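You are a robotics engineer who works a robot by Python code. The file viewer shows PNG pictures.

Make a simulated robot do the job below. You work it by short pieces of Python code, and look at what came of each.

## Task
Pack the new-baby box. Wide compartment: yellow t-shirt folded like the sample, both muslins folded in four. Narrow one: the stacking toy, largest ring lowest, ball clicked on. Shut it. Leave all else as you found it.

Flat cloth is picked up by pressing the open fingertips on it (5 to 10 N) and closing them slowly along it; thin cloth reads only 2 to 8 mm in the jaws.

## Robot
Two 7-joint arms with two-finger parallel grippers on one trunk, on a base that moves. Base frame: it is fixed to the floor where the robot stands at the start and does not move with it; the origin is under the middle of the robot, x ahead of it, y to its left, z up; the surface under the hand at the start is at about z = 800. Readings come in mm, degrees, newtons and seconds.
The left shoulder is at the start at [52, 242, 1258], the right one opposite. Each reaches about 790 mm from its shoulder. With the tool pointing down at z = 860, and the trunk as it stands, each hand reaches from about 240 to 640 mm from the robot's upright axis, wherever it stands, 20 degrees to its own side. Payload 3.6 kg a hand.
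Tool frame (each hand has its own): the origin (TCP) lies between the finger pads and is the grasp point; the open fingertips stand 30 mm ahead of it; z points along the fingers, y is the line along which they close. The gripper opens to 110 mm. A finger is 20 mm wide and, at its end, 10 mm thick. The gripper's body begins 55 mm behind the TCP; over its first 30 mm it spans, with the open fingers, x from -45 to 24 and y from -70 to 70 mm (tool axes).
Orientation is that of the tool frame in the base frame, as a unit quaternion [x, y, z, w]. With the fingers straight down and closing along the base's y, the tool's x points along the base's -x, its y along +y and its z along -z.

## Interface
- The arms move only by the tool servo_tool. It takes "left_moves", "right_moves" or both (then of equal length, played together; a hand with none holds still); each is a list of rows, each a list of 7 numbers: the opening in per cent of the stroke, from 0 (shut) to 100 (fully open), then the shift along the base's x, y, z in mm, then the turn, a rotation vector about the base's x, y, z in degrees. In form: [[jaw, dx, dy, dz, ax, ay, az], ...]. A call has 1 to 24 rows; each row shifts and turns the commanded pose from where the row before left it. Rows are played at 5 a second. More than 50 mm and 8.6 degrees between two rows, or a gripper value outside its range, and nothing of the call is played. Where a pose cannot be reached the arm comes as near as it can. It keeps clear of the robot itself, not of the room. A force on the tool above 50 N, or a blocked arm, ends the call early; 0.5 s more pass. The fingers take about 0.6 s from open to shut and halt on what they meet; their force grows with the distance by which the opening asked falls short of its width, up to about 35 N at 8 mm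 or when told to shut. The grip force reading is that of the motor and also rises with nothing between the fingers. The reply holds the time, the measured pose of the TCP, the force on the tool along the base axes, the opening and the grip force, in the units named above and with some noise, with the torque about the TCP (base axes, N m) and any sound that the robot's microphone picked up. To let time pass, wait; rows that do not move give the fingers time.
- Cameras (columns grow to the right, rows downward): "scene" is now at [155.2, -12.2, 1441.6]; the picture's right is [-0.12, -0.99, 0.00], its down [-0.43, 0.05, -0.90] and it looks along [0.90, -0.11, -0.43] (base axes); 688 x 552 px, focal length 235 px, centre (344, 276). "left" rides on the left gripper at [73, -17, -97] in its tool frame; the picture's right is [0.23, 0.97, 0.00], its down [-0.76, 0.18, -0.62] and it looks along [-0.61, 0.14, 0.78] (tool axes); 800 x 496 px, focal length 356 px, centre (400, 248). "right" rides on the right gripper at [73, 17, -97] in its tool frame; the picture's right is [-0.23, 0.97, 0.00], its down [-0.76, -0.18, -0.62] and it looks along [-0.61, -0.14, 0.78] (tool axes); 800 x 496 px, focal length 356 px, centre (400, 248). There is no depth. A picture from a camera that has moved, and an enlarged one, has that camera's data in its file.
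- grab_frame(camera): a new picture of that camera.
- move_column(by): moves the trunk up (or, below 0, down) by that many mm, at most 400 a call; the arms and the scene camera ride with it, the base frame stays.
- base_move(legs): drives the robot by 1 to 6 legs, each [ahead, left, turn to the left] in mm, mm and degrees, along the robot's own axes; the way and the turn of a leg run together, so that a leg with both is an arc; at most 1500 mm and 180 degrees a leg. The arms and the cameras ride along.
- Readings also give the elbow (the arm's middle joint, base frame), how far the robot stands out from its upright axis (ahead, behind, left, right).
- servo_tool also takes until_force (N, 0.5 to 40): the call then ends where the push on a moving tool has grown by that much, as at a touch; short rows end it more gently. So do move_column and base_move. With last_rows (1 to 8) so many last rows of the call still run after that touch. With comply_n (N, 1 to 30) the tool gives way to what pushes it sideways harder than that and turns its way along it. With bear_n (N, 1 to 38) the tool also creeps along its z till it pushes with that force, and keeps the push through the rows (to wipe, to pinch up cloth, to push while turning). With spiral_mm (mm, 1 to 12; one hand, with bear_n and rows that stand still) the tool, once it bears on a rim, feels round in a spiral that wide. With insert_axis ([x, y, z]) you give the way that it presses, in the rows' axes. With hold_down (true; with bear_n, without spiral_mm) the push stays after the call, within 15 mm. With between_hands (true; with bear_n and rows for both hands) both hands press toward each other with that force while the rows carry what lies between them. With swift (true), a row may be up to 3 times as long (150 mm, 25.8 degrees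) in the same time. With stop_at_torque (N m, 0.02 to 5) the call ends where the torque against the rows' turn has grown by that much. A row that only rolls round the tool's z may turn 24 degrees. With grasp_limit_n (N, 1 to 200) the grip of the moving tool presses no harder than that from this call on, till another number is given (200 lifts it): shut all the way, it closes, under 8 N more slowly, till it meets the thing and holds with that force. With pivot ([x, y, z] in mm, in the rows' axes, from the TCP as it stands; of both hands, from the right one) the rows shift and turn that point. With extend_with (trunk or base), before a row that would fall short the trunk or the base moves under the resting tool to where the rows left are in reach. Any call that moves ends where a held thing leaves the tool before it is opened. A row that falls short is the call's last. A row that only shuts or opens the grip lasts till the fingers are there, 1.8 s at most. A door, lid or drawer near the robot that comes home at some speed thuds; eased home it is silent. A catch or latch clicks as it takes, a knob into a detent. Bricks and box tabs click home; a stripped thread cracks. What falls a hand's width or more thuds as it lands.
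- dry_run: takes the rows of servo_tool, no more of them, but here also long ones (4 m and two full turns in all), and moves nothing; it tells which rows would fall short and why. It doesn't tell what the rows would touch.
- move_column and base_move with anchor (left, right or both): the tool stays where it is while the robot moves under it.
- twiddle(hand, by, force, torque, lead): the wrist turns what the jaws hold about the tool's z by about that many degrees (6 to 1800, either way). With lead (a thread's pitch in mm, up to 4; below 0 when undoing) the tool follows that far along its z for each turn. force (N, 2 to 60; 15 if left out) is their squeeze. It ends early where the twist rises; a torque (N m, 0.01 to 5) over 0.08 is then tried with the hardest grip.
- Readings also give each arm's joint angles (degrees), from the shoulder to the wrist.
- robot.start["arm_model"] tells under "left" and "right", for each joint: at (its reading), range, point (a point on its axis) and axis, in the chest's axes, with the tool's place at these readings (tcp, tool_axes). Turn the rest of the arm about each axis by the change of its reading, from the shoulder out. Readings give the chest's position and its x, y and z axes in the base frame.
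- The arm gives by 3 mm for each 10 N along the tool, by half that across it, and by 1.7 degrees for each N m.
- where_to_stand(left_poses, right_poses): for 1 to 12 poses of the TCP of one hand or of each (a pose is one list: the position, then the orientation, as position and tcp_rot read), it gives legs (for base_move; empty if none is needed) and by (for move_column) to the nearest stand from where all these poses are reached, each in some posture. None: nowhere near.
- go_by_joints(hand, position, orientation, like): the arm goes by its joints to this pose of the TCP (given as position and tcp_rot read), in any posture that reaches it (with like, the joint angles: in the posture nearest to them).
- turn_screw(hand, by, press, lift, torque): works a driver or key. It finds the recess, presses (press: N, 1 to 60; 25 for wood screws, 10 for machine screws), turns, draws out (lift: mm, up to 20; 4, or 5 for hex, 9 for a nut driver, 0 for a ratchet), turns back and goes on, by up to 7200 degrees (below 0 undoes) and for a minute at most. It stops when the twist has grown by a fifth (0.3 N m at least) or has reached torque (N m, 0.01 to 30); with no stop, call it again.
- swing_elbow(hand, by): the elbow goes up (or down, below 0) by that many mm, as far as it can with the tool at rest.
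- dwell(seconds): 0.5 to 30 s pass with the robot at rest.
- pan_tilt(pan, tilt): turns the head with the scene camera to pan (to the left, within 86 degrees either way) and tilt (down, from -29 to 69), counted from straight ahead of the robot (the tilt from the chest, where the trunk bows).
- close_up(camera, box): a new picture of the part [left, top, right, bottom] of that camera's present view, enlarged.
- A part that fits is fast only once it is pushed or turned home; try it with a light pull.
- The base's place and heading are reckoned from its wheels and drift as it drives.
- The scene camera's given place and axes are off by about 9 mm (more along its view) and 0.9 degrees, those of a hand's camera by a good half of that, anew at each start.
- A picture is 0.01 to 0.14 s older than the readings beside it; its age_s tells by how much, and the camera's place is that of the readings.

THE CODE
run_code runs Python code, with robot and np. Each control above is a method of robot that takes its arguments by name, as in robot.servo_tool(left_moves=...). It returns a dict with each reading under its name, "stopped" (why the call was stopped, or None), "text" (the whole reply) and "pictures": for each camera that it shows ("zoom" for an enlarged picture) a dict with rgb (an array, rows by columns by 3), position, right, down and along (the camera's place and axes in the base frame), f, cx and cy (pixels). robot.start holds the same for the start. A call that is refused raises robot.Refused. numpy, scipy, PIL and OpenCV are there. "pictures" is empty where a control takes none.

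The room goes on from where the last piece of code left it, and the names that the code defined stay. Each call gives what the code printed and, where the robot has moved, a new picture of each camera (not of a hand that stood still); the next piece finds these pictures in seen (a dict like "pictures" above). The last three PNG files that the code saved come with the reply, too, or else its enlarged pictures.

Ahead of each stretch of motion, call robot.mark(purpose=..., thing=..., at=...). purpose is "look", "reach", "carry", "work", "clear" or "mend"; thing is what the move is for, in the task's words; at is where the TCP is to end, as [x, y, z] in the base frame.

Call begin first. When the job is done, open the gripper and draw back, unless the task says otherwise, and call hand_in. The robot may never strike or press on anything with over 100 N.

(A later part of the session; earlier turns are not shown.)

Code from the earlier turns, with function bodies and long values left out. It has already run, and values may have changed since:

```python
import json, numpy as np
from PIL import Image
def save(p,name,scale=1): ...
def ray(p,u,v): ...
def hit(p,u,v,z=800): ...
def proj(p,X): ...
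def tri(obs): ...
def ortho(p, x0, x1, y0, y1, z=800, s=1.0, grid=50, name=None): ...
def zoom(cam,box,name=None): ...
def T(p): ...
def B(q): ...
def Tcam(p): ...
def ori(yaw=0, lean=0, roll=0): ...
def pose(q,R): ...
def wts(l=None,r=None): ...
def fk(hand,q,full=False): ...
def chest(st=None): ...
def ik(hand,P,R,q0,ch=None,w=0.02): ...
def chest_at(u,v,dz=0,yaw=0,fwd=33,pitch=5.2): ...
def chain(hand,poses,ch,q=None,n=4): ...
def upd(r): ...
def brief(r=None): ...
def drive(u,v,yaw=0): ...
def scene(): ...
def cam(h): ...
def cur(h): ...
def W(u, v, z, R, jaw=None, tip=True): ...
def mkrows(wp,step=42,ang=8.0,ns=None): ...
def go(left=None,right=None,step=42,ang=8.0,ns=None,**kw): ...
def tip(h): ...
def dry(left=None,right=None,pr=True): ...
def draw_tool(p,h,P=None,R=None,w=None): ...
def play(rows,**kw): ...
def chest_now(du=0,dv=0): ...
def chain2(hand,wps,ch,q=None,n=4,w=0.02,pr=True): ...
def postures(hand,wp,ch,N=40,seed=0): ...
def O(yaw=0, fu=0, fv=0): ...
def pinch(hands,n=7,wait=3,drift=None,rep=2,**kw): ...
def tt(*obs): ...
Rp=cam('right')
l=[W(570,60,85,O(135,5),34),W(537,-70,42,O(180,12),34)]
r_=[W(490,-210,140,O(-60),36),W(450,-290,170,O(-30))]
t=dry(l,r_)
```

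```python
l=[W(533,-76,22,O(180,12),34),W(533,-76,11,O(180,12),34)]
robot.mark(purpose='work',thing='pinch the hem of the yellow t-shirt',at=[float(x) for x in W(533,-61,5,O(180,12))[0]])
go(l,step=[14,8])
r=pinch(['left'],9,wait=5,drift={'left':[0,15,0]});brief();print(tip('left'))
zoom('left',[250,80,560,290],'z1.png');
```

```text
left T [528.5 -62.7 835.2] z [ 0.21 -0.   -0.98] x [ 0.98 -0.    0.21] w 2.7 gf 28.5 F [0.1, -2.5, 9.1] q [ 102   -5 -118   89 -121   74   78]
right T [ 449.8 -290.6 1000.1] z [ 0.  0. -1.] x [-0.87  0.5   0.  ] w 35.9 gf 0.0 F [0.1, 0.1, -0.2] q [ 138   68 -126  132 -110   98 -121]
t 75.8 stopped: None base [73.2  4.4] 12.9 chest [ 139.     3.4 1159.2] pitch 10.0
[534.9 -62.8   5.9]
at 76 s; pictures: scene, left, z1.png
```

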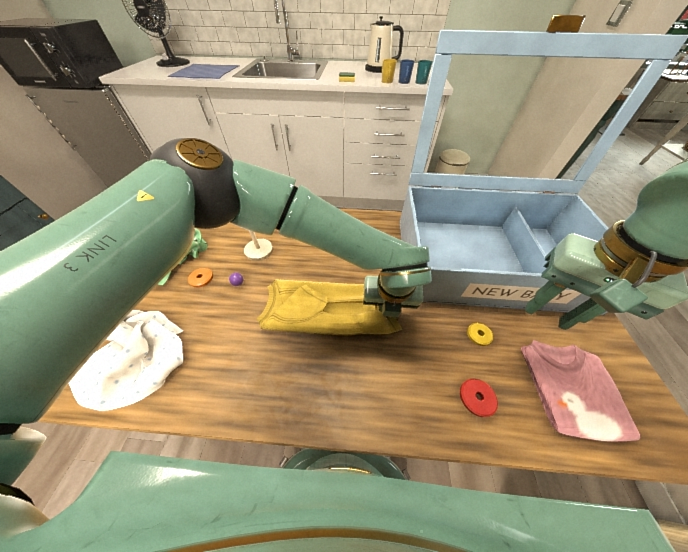

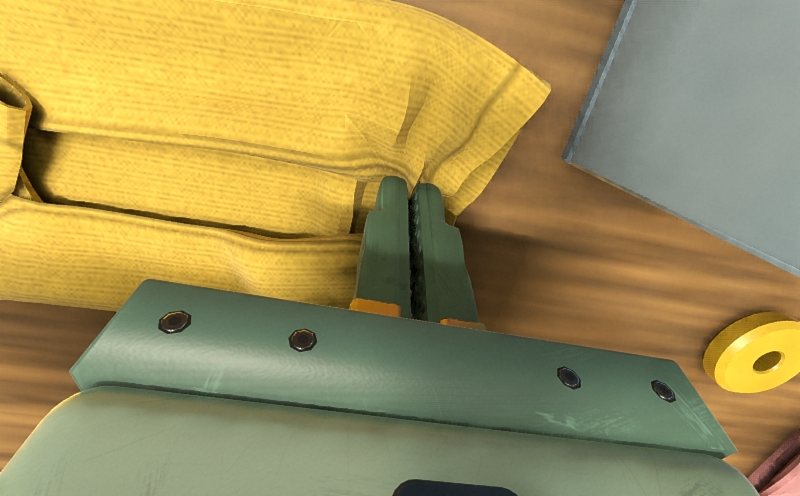

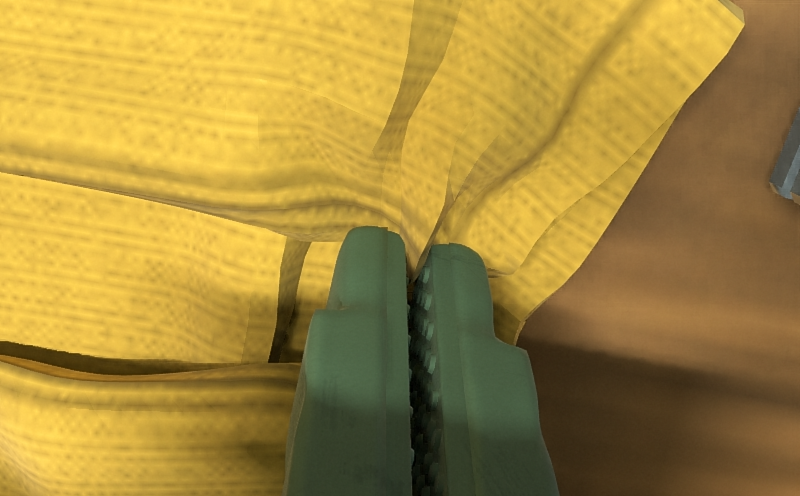

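```python
l=[W(534,-60,25,O(180,12,-2)),W(534,-48,52,O(180,11,-6))]
robot.mark(purpose='work',thing='fold the hem of the yellow t-shirt up to the shoulders',at=[float(x) for x in W(531,156,34,O(180,0,-36))[0]])
go(l,step=14);brief()
Z=zoom('scene',[300,250,450,370],'z1.png');zoom('right',[560,0,800,150],'z2.png');
```

```text
left T [528.6 -42.8 877.6] z [ 0.19 -0.1  -0.98] x [0.98 0.   0.19] w 2.7 gf 27.9 F [-0.2, 0.3, -0.4] q [ 106    4 -114   98 -119   72   77]
right T [ 450.2 -290.5 1000.2] z [ 0.  0. -1.] x [-0.87  0.5   0.  ] w 35.9 gf 0.1 F [0.3, 0.0, -0.2] q [ 138   69 -126  132 -110   98 -121]
t 77.3 stopped: None base [73.2  4.4] 12.9 chest [ 139.4    3.6 1159.2] pitch 10.0
at 78 s; pictures: scene, left, z1.png, z2.png
```

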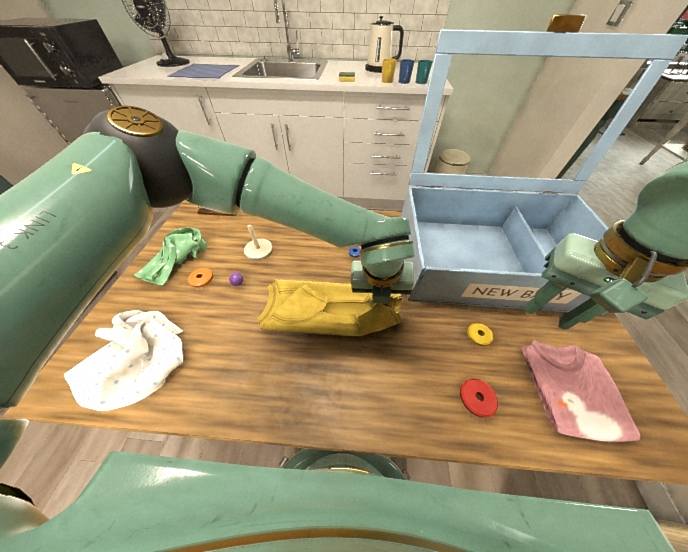

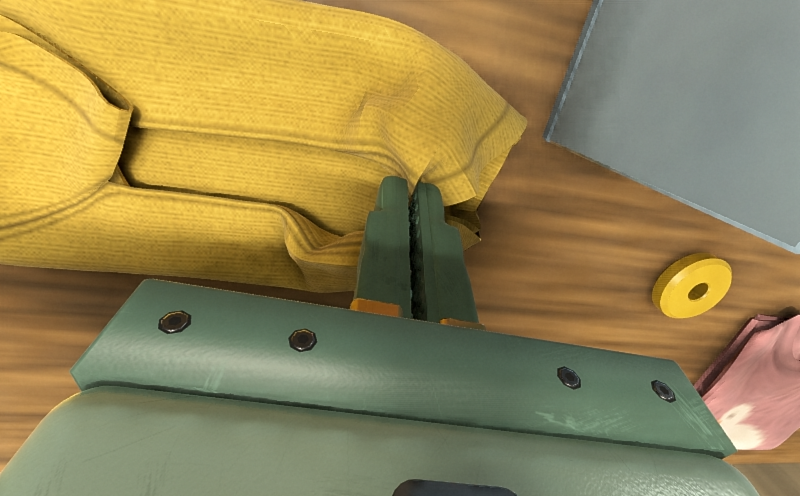

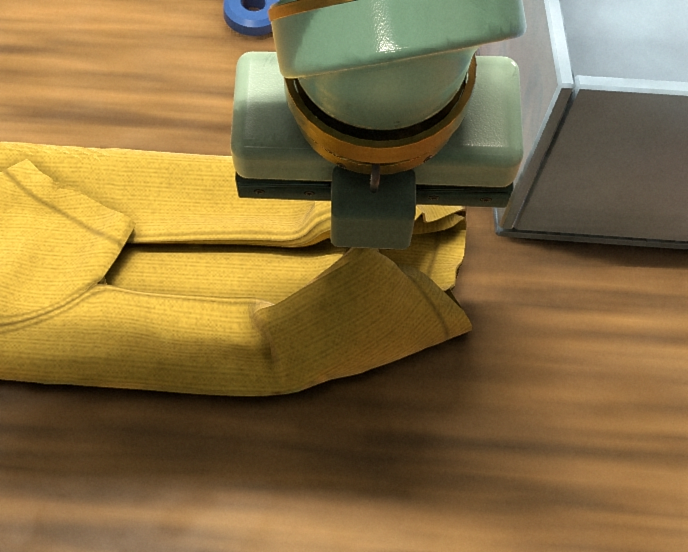

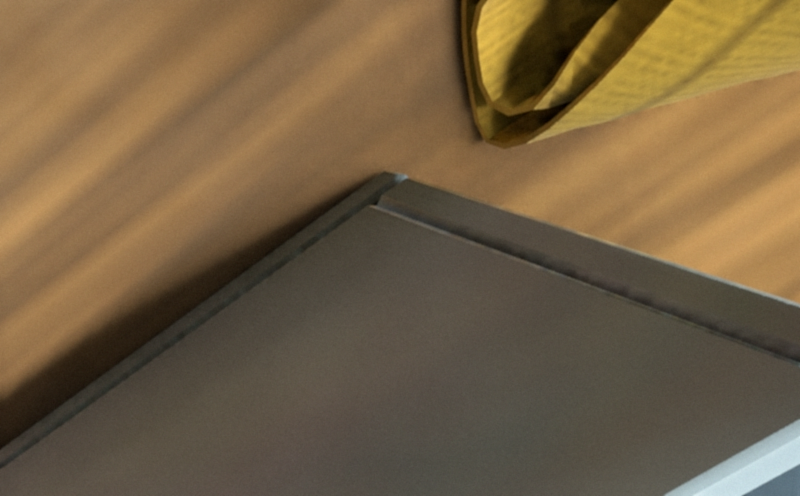

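```python
l=[W(534,-20,86,O(180,9,-12)),W(533,25,108,O(180,6,-19)),W(532,70,112,O(180,4,-26)),W(531,105,98,O(180,2,-32))]
go(l,step=22);brief()
Z=zoom('scene',[250,230,430,370],'z1.png');ortho(Tcam(Z),400,700,-150,300,z=808,s=2,name='o1.png');
```

```text
left T [530.2 121.  923.2] z [ 0.03 -0.53 -0.85] x [1.   0.   0.04] w 2.7 gf 28.1 F [-0.7, 0.2, -0.5] q [ 101   50 -105  115  -95   55   43]
right T [ 450.2 -290.6 1000.2] z [ 0.  0. -1.] x [-0.87  0.5   0.  ] w 35.9 gf 0.1 F [0.4, -0.3, -0.3] q [ 139   69 -126  132 -110   98 -121]
t 83.5 stopped: None base [73.2  4.4] 12.9 chest [ 139.7    3.4 1158.5] pitch 10.0
at 84 s; pictures: scene, left, z1.png, o1.png
```

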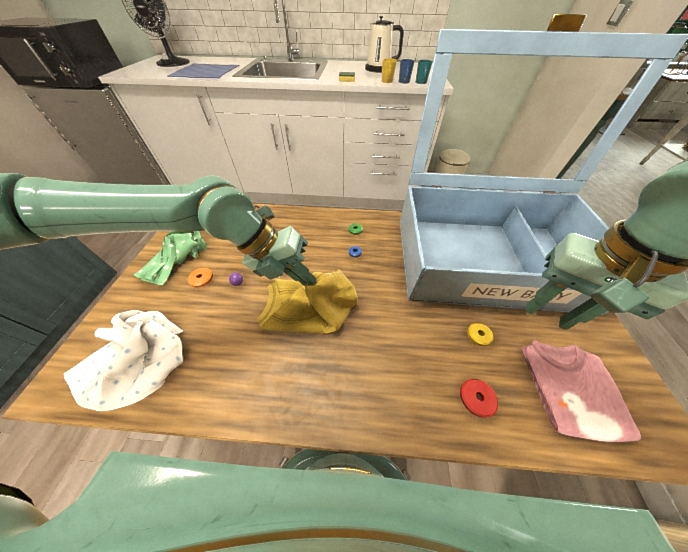

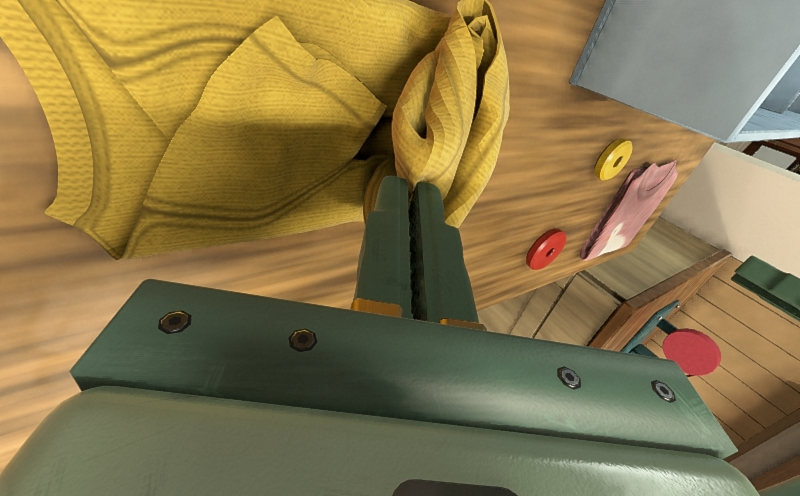

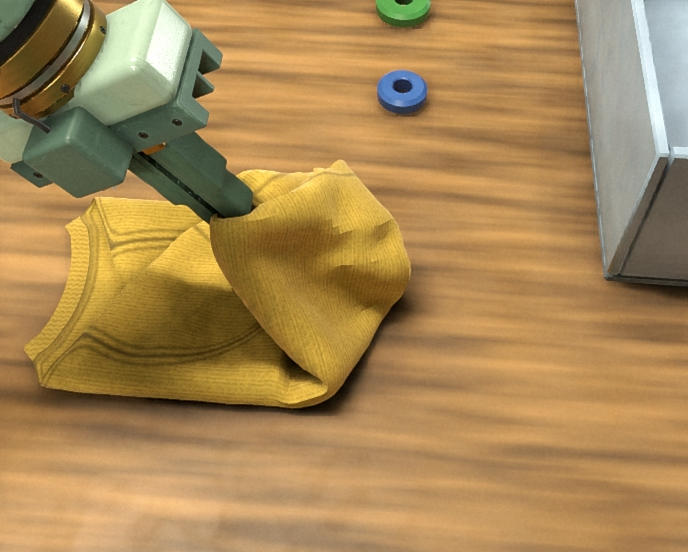

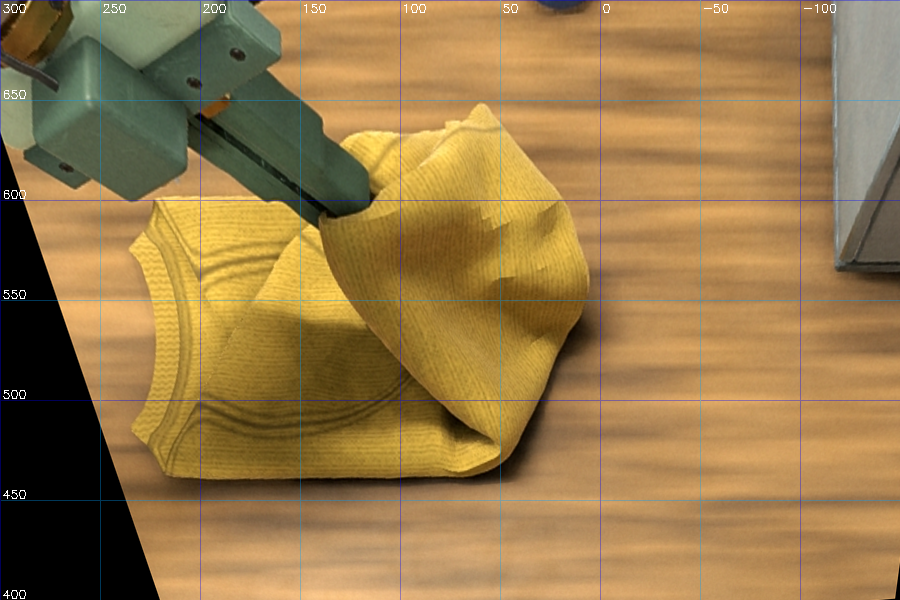

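```python
l=[W(531,85,116,O(180,4,-26)),W(532,45,122,O(180,6,-19)),W(533,0,110,O(180,9,-12)),W(534,-38,78,O(180,11,-6)),W(534,-62,42,O(180,12,-2)),W(534,-70,18,O(180,12,0))]
t=dry(l)
robot.mark(purpose='mend',thing='lay the hem of the yellow t-shirt out again',at=[float(x) for x in l[-1][0]])
go(l,step=24);brief()
Z=zoom('scene',[250,230,430,370],'z1.png');ortho(Tcam(Z),400,700,-150,300,z=808,s=2,name='o1.png');
```

```text
every row is in reach
left T [528.4 -69.9 847.7] z [ 0.2   0.   -0.98] x [ 0.98 -0.    0.2 ] w 2.3 gf 28.2 F [-0.6, 0.5, 0.0] q [ 104   -6 -117   88 -119   75   76]
right T [ 450.2 -290.5 1000.2] z [ 0.  0. -1.] x [-0.87  0.5   0.  ] w 35.9 gf 0.0 F [0.3, 0.0, -0.1] q [ 138   68 -126  132 -110   98 -121]
t 86.8 stopped: None base [73.2  4.4] 12.9 chest [ 139.6    3.7 1158.8] pitch 10.0
at 87 s; pictures: scene, left, z1.png, o1.png
```

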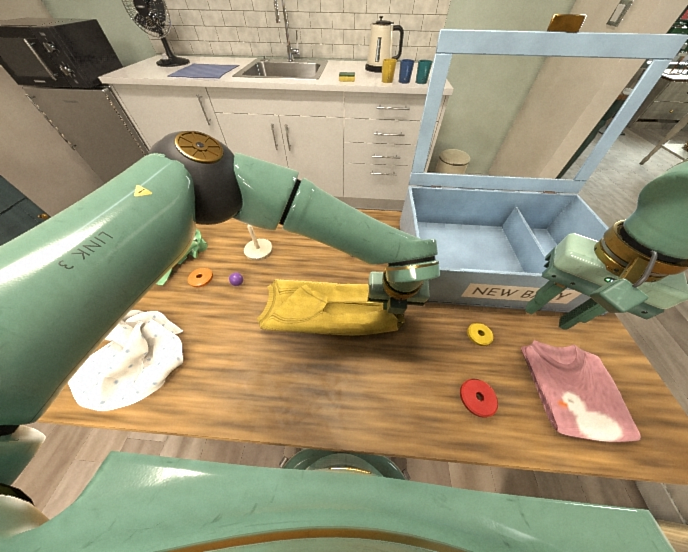

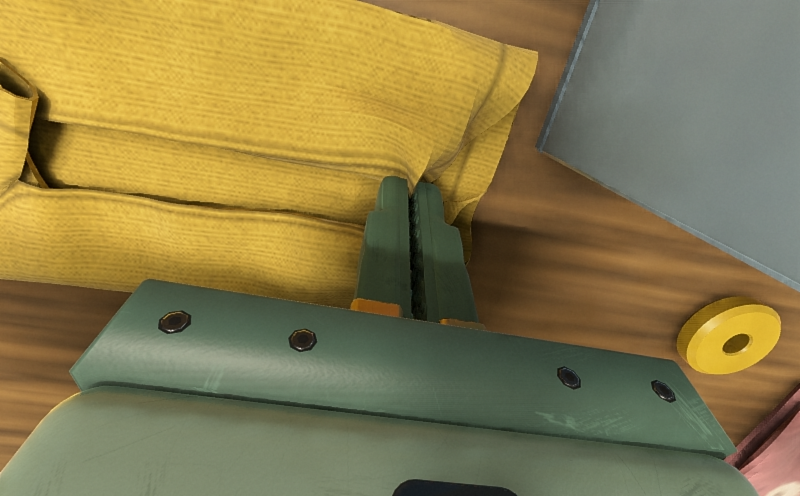

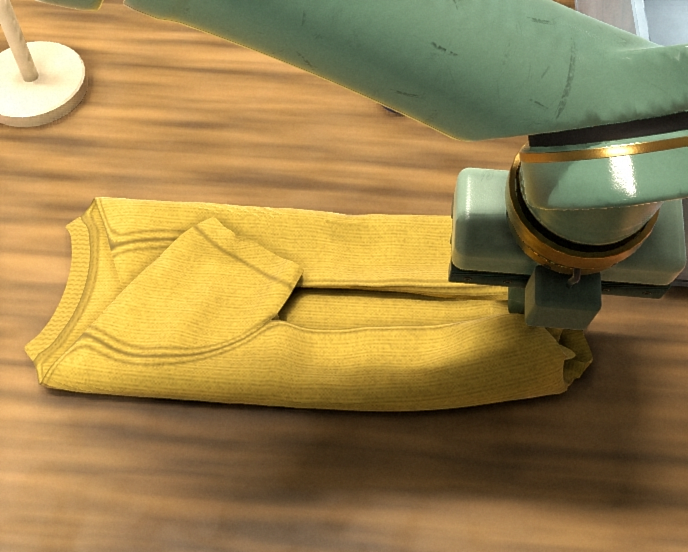

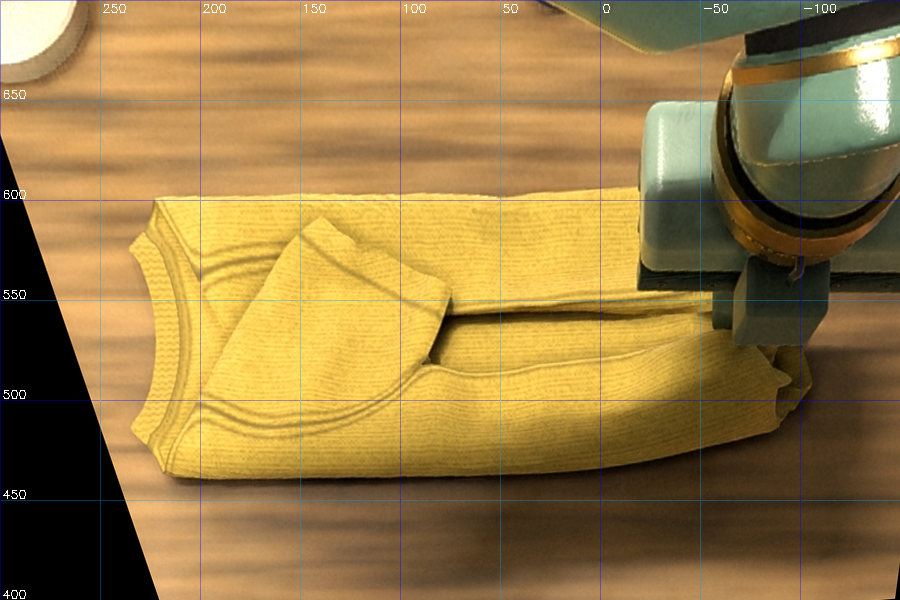

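```python
l=[W(528,-68,10,O(180,12)),W(528,-78,10,O(180,12),34),W(535,-60,60,O(180,8),34),W(575,120,90,O(180,0),30)]
robot.mark(purpose='clear',thing='yellow t-shirt',at=[float(x) for x in l[-1][0]])
go(l,step=[8,4,22,36],ns=[0,4,0,0]);brief()
Z=zoom('scene',[250,230,430,370],'z1.png');ortho(Tcam(Z),400,700,-150,300,z=808,s=2,name='o1.png');
```

```text
left T [575.2 120.1 920. ] z [-0.   -0.01 -1.  ] x [ 1. -0. -0.] w 31.2 gf 0.1 F [-0.2, 0.3, -0.5] q [ 113   26 -116   98 -103   81   44]
right T [ 450.2 -290.4 1000.1] z [ 0.  0. -1.] x [-0.87  0.5   0.  ] w 35.9 gf 0.0 F [0.2, 0.0, 0.1] q [ 138   69 -126  132 -110   98 -121]
t 90.3 stopped: None base [73.2  4.4] 12.9 chest [ 139.7    3.6 1158.8] pitch 10.0
at 90 s; pictures: scene, left, z1.png, o1.png
```

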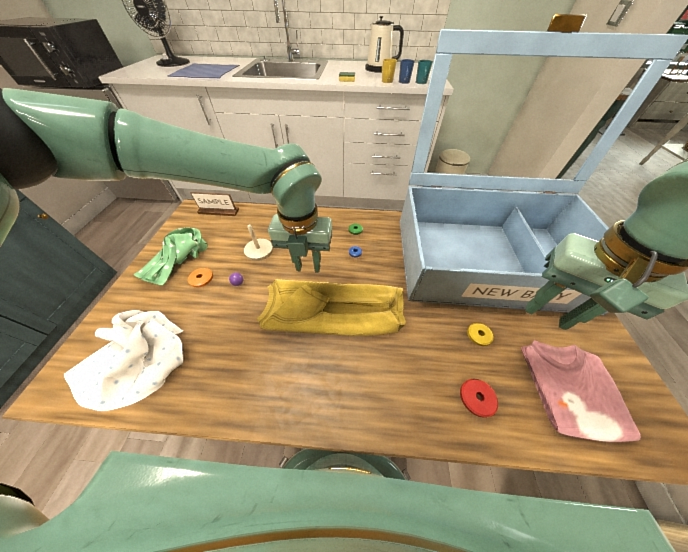

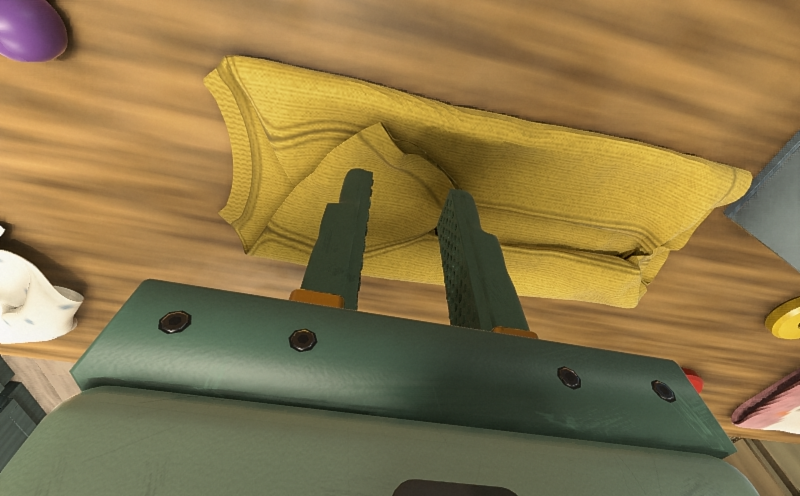

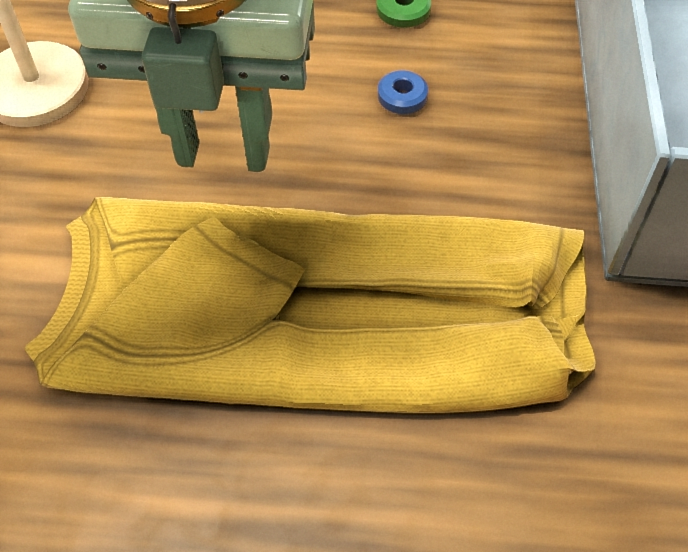

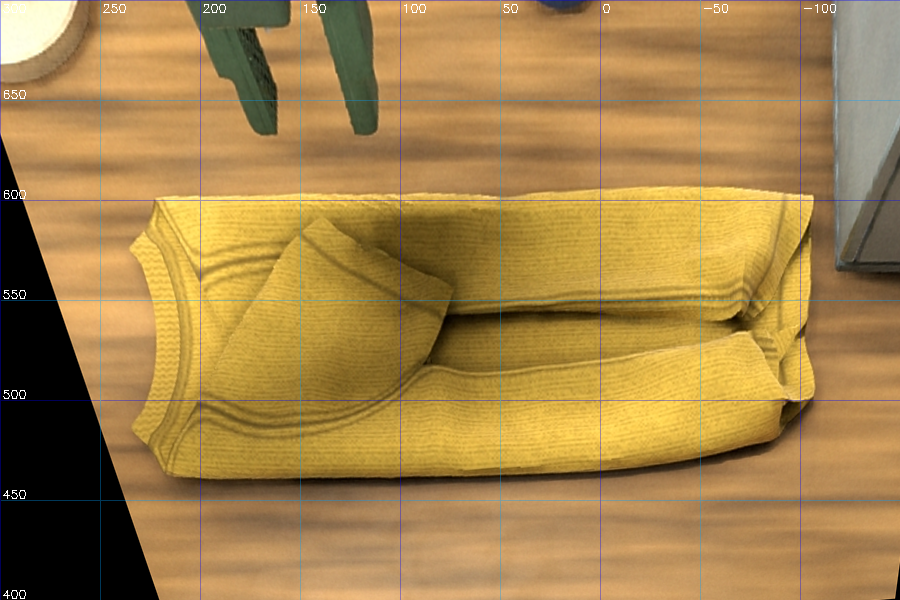

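```python
l=[W(600,170,75,O(180,-5),32),W(590,192,50,O(180,-6),32),W(588,192,35,O(180,-6),32)]
r_=[W(440,-40,120,O(-15,3),32),W(455,140,60,O(0,6),32),W(471,188,35,O(0,6),32)]
def both(seq,uL,uR,dvR=-4,aL=-6,aR=6,jaw=None):
    return [W(uL,v,z,O(180,aL,f),jaw) for v,z,f in seq],[W(uR,v+dvR,z,O(0,aR,f),jaw) for v,z,f in seq]
l2,r2=both([(192,4,0),(178,4,0),(223,22,0),(200,75,3),(150,108,10),(90,112,17),(40,80,23),(10,34,28)],588,471)
t=dry(l+l2,r_+r2)
if 'every row' in t:
    robot.mark(purpose='reach',thing='yellow t-shirt, both shoulder corners',at=[float(x) for x in l[-1][0]])
    go(l,r_,step=[42,38,22]);brief()
    Lp,Rp=cam('left'),cam('right')
    a=ortho(Tcam(Lp),440,620,120,260,z=806,s=3.5,grid=20);b=ortho(Tcam(Rp),440,620,120,260,z=806,s=3.5,grid=20)
    Image.fromarray(np.hstack([a,b])).save('o1.png')
```

```text
right hand would fall short: row 6 (row 6: joint 2 at its end; short by 21.0 mm and 0.0 degrees; another posture of the arm reaches the last pose)
at 90 s; pictures: scene
```

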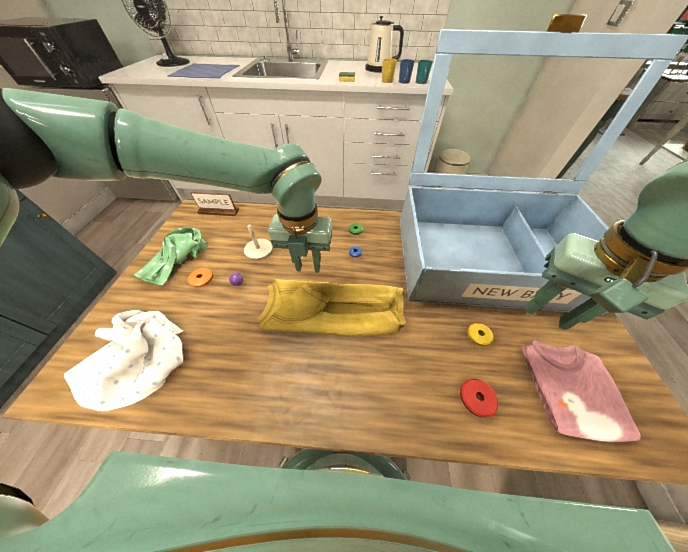

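```python
l2,r2=both([(192,4,0),(178,4,0),(195,14,5),(220,26,12),(200,75,14),(150,108,17),(90,112,21),(40,80,25),(10,34,28)],588,471)
t=dry(l+l2,r_+r2)
if 'every row' in t:
    robot.mark(purpose='reach',thing='yellow t-shirt, both shoulder corners',at=[float(x) for x in l[-1][0]])
    go(l,r_,step=[42,38,22]);brief()
    Lp,Rp=cam('left'),cam('right')
    a=ortho(Tcam(Lp),440,620,120,260,z=806,s=3.5,grid=20);b=ortho(Tcam(Rp),440,620,120,260,z=806,s=3.5,grid=20)
    Image.fromarray(np.hstack([a,b])).save('o1.png')
```

```text
every row is in reach
left T [591.3 191.8 864.2] z [-0.1  0.  -1. ] x [ 1.   0.  -0.1] w 31.2 gf 0.1 F [-0.2, -0.1, -0.6] q [ 108   31 -121   90 -100   79   31]
right T [467.5 188.  864.4] z [ 0.11 -0.   -0.99] x [-0.99 -0.01 -0.11] w 33.1 gf 0.0 F [-0.4, -0.4, 0.1] q [  98  -23 -109   70 -117   87 -110]
t 94.2 stopped: None base [73.2  4.4] 12.9 chest [ 139.7    3.8 1158.7] pitch 10.0
at 94 s; pictures: scene, right, left, o1.png
```

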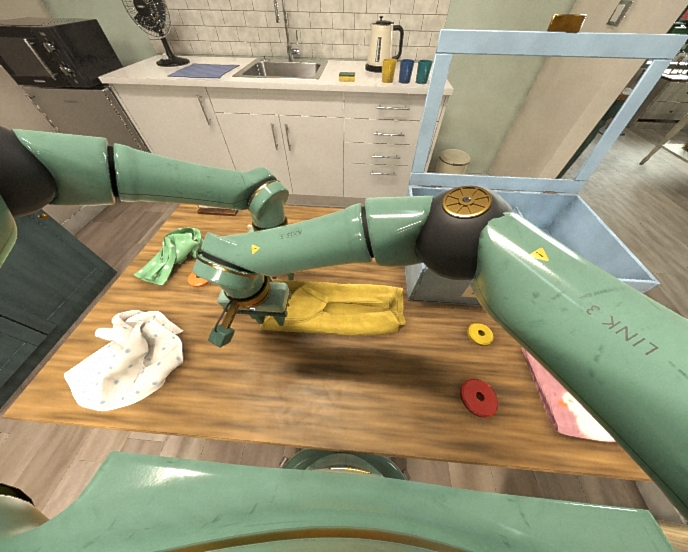

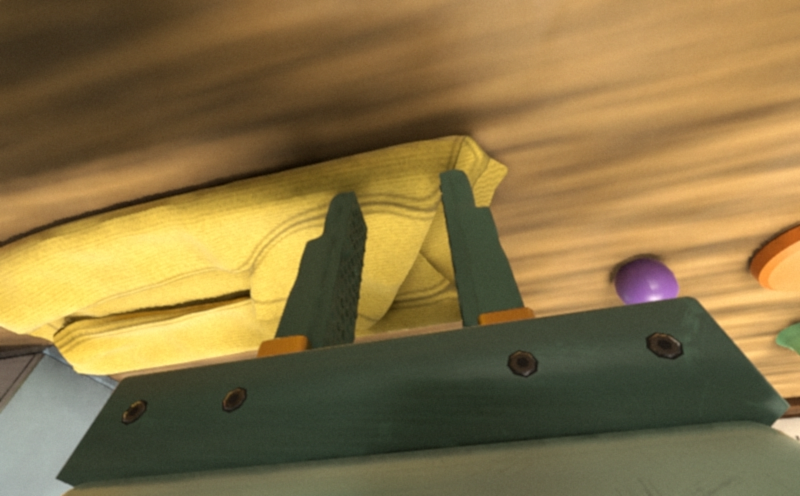

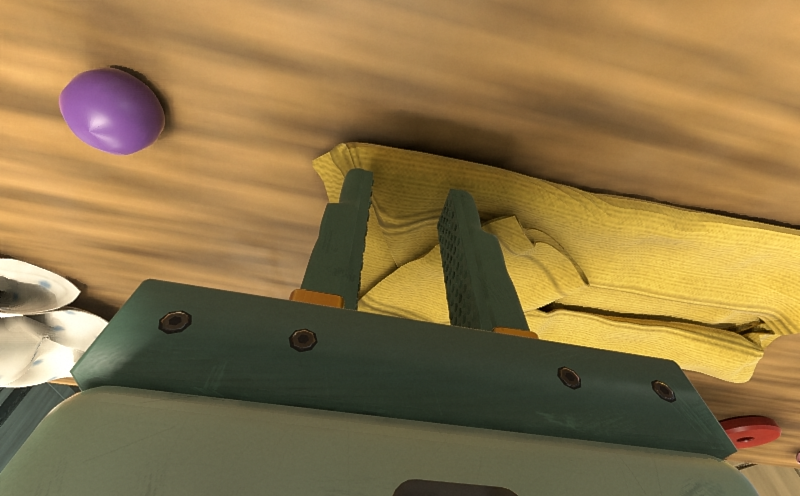

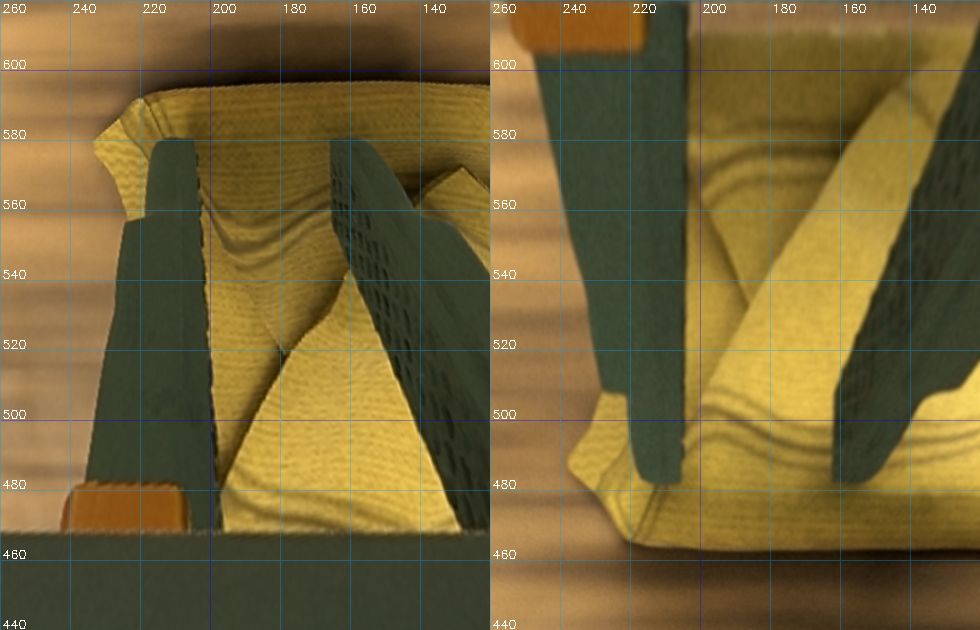

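```python
l=[W(591,193,20,O(180,-6),32),W(591,193,11,O(180,-6),32)];r_=[W(469,190,18,O(0,6),32),W(469,190,9,O(0,6),32)]
robot.mark(purpose='work',thing='pinch the shoulder corners of the yellow t-shirt',at=[float(x) for x in W(591,179,4,O(180,-6))[0]])
go(l,r_,step=[12,8])
r=pinch(['left','right'],8,wait=5,drift={'left':[0,-14,0],'right':[0,-14,0]});brief();print(tip('left'),tip('right'))
```

```text
left T [592.2 179.5 834.4] z [-0.11  0.   -0.99] x [ 0.99  0.   -0.11] w 2.0 gf 35.7 F [-1.2, 2.0, 7.6] q [ 104   28 -121   86 -100   76   31]
right T [466.4 177.7 832. ] z [ 0.11  0.01 -0.99] x [-0.99  0.01 -0.11] w 3.9 gf 34.7 F [-0.3, 1.8, 8.0] q [  92  -21 -108   71 -124   87 -110]
t 101.0 stopped: None base [73.2  4.4] 12.9 chest [ 138.1    4.  1160.1] pitch 9.9
[589.  179.5   4.6] [469.6 177.9   2.2]
at 101 s; pictures: scene, right, left
```

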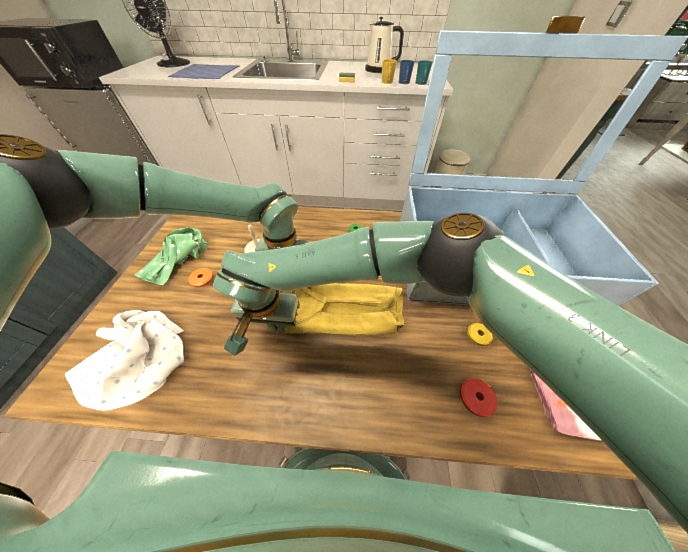

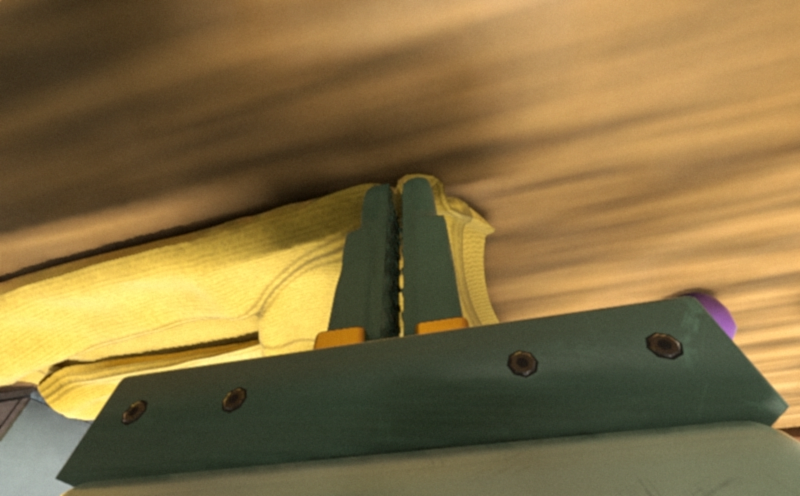

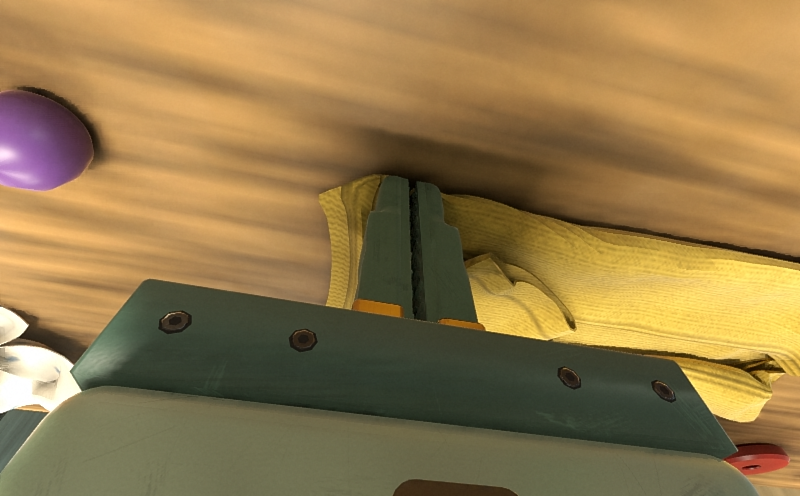

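```python
l2,r2=both([(190,16,4),(222,32,12)],592,467,dvR=-2)
robot.mark(purpose='work',thing='fold the yellow t-shirt in half',at=[float(x) for x in W(591,10,34,O(180,-6,28))[0]])
go(l2,r2,step=14);brief()
Z=zoom('scene',[230,230,430,370],'z1.png');ortho(Tcam(Z),400,700,-150,300,z=808,s=2,name='o1.png');
```

```text
left T [595.7 214.4 857. ] z [-0.11  0.21 -0.97] x [ 0.99  0.   -0.11] w 2.0 gf 35.1 F [-0.6, 0.2, -0.1] q [ 110   26 -127   87 -104   85   30]
right T [464.9 211.4 857.5] z [ 0.1   0.2  -0.97] x [-0.99  0.   -0.1 ] w 3.9 gf 34.8 F [-0.1, 0.3, -0.6] q [  91  -19 -103   74 -126   79 -106]
t 103.2 stopped: None base [73.2  4.4] 12.9 chest [ 139.2    3.9 1159.7] pitch 10.0
at 103 s; pictures: scene, right, left, z1.png, o1.png
```

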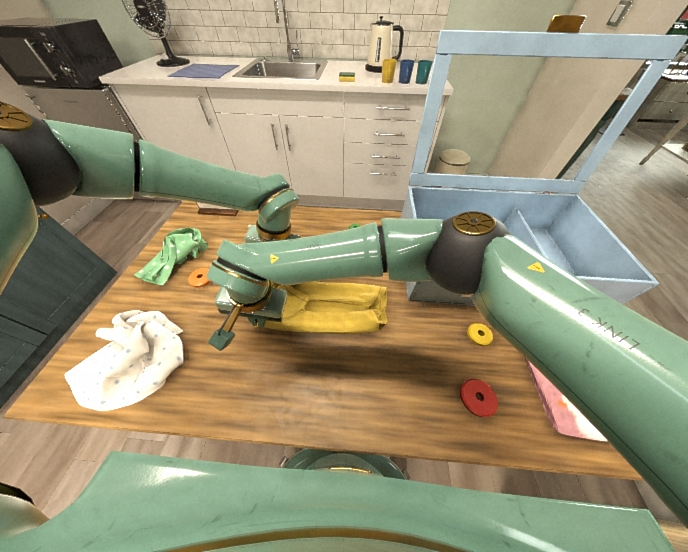

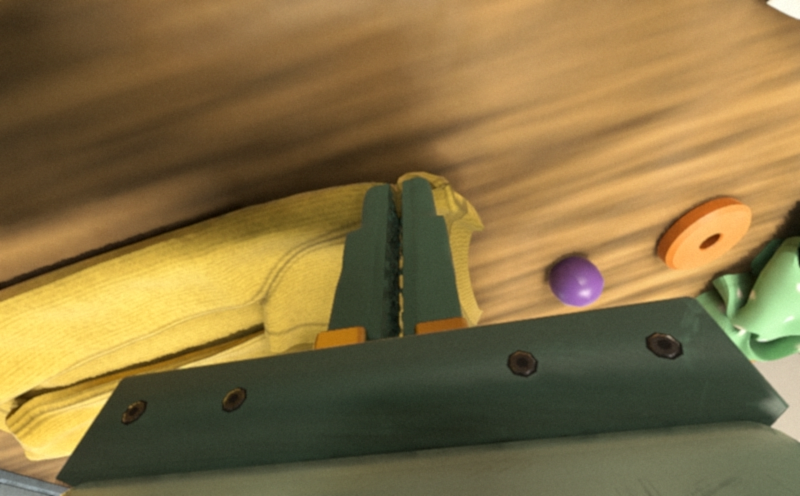

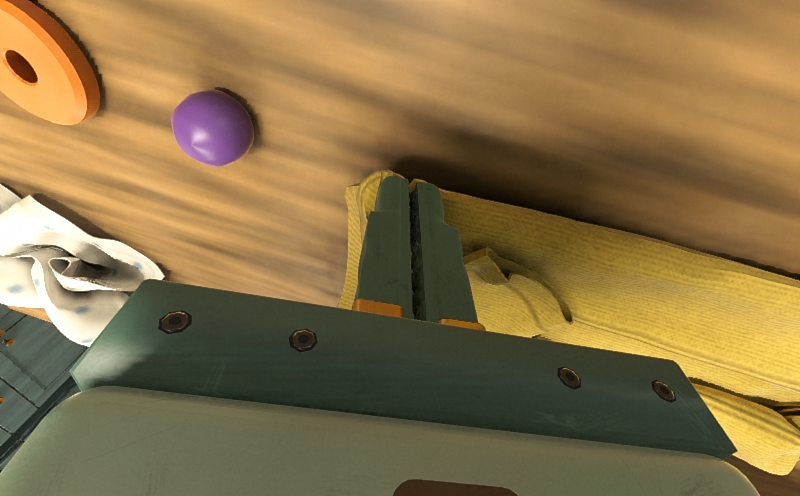

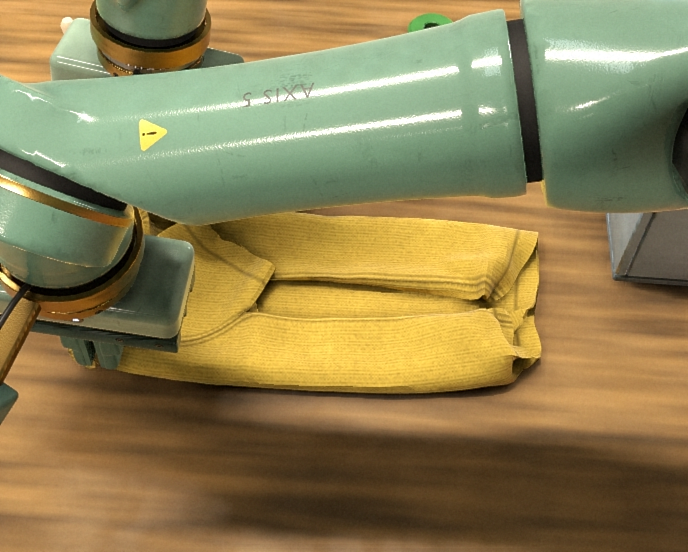

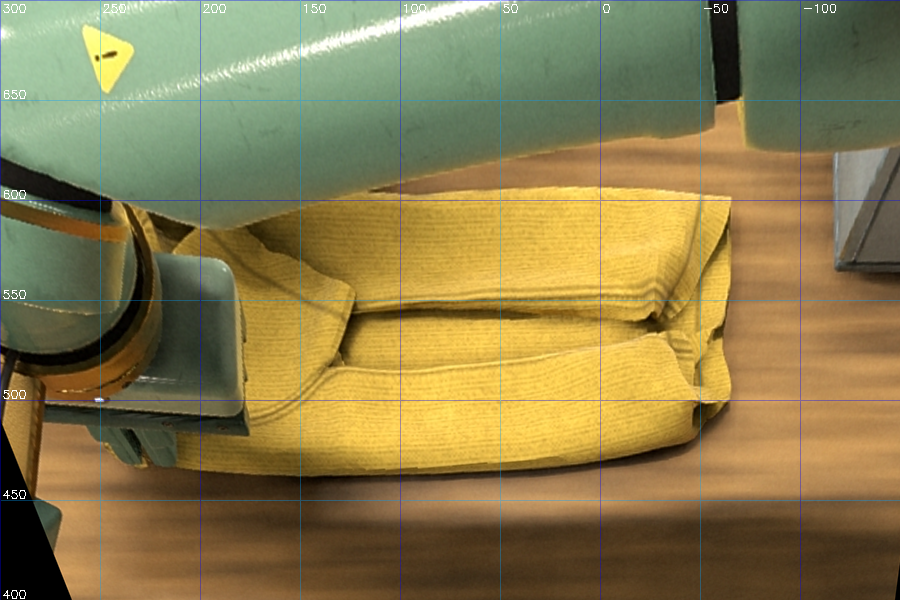

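```python
l2,r2=both([(205,58,14),(170,76,17),(120,82,21),(70,78,24),(28,60,27),(8,42,28)],593,466,dvR=-2)
t=dry(l2,r2)
if 'every row' in t:
    go(l2,r2,step=28);brief()
    Z=zoom('scene',[250,230,450,370],'z1.png');ortho(Tcam(Z),400,700,-150,300,z=815,s=2,name='o1.png');
```

```text
every row is in reach
left T [595.4  -6.3 869. ] z [-0.09  0.47 -0.88] x [ 0.99 -0.   -0.11] w 2.0 gf 35.1 F [-0.9, 0.2, -0.3] q [  99  -20 -124   42 -113  116   19]
right T [463.2  -8.4 868.8] z [ 0.09  0.47 -0.88] x [-0.99 -0.   -0.1 ] w 3.5 gf 34.6 F [-0.1, -0.1, -0.2] q [  88   32 -101  122 -133   63 -103]
t 106.0 stopped: None base [73.2  4.4] 12.9 chest [ 139.9    3.7 1158.6] pitch 10.1
at 106 s; pictures: scene, right, left, z1.png, o1.png
```

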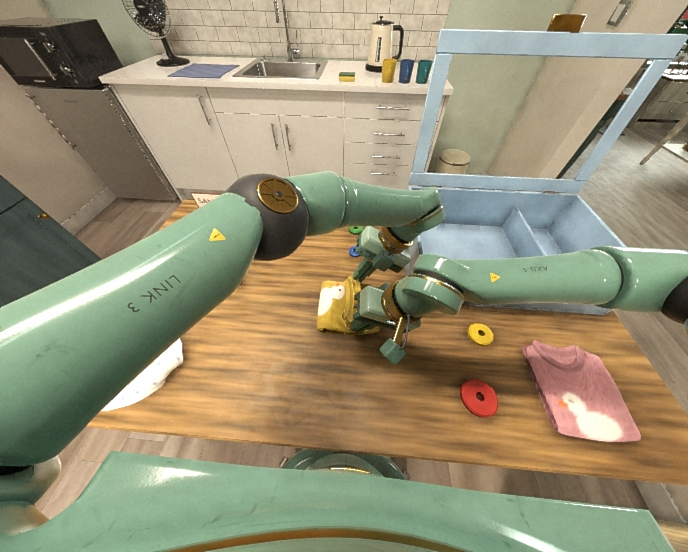

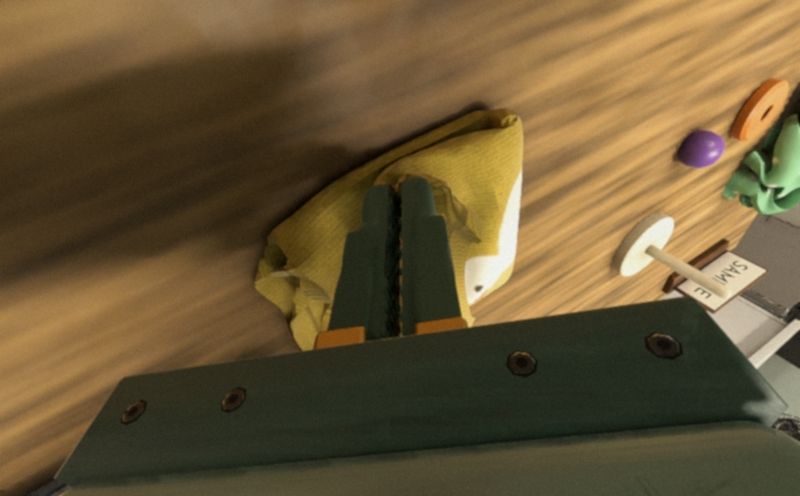

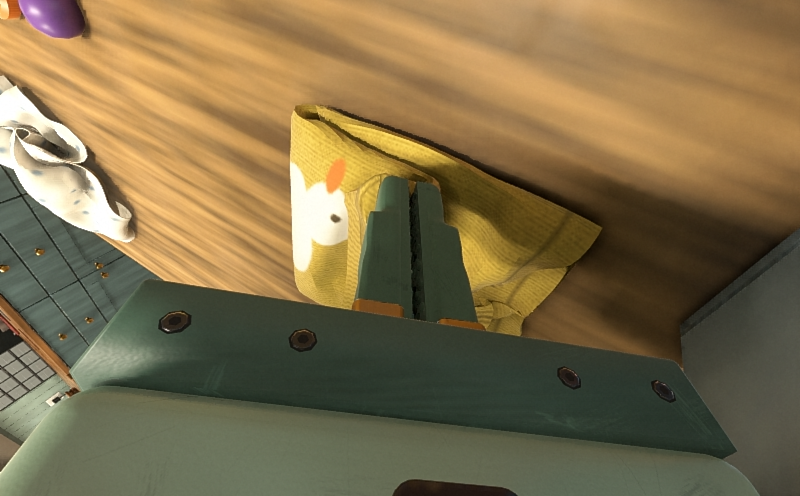

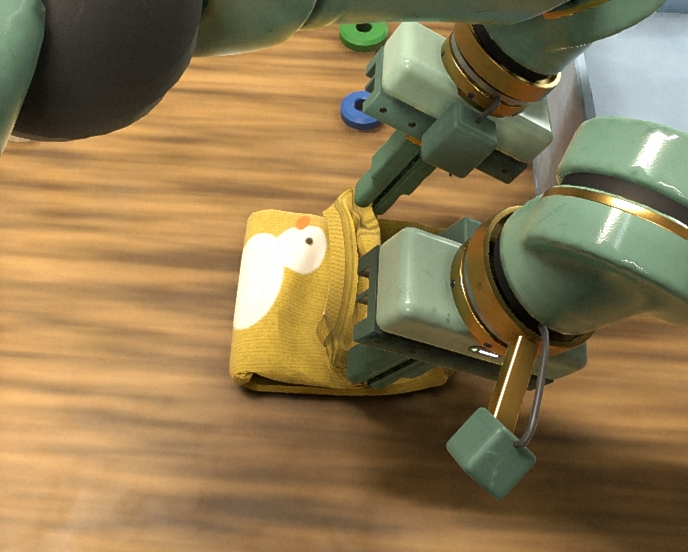

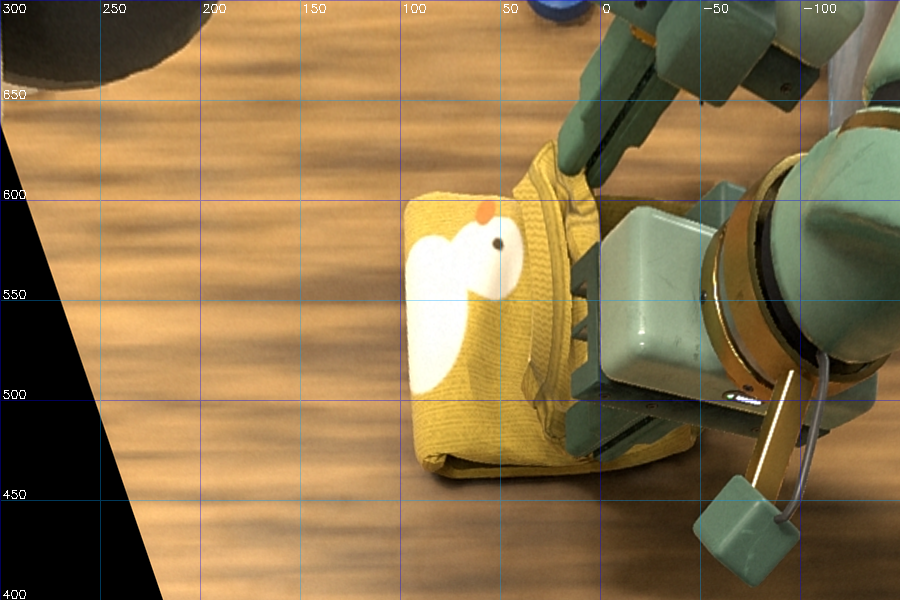

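```python
Lp,Rp=cam('left'),cam('right')
print('eye',tt((Lp,336,219),(Rp,479,288)),tt((Z,310,241),(Lp,336,219)),tt((Z,310,241),(Rp,479,288)))
print('beak',tt((Z,303,222),(Lp,336,176)))
print('hem far corner',tt((Lp,601,228),(Rp,300,345)))
zoom('left',[270,80,630,350],'z1.png');zoom('right',[240,90,560,360],'z2.png');
```

```text
eye (array([559. ,  44.7,  37.3]), [array([-3.6, -0.2]), array([-2.9,  0.1])]) (array([560.7,  45.5,  37.9]), [array([3.8, 2.1]), array([-5.3, -2.9])]) (array([564. ,  48.5,  35.1]), [array([-0.1,  0. ]), array([-0. ,  0.1])])
beak (array([580.5,  52.1,  31.2]), [array([4.2, 2.6]), array([-6.4, -3.6])])
hem far corner (array([586.6, -70.9, -13.6]), [array([-3.5, -1.9]), array([-2.1,  1.7])])
at 106 s; pictures: z1.png, z2.png
```

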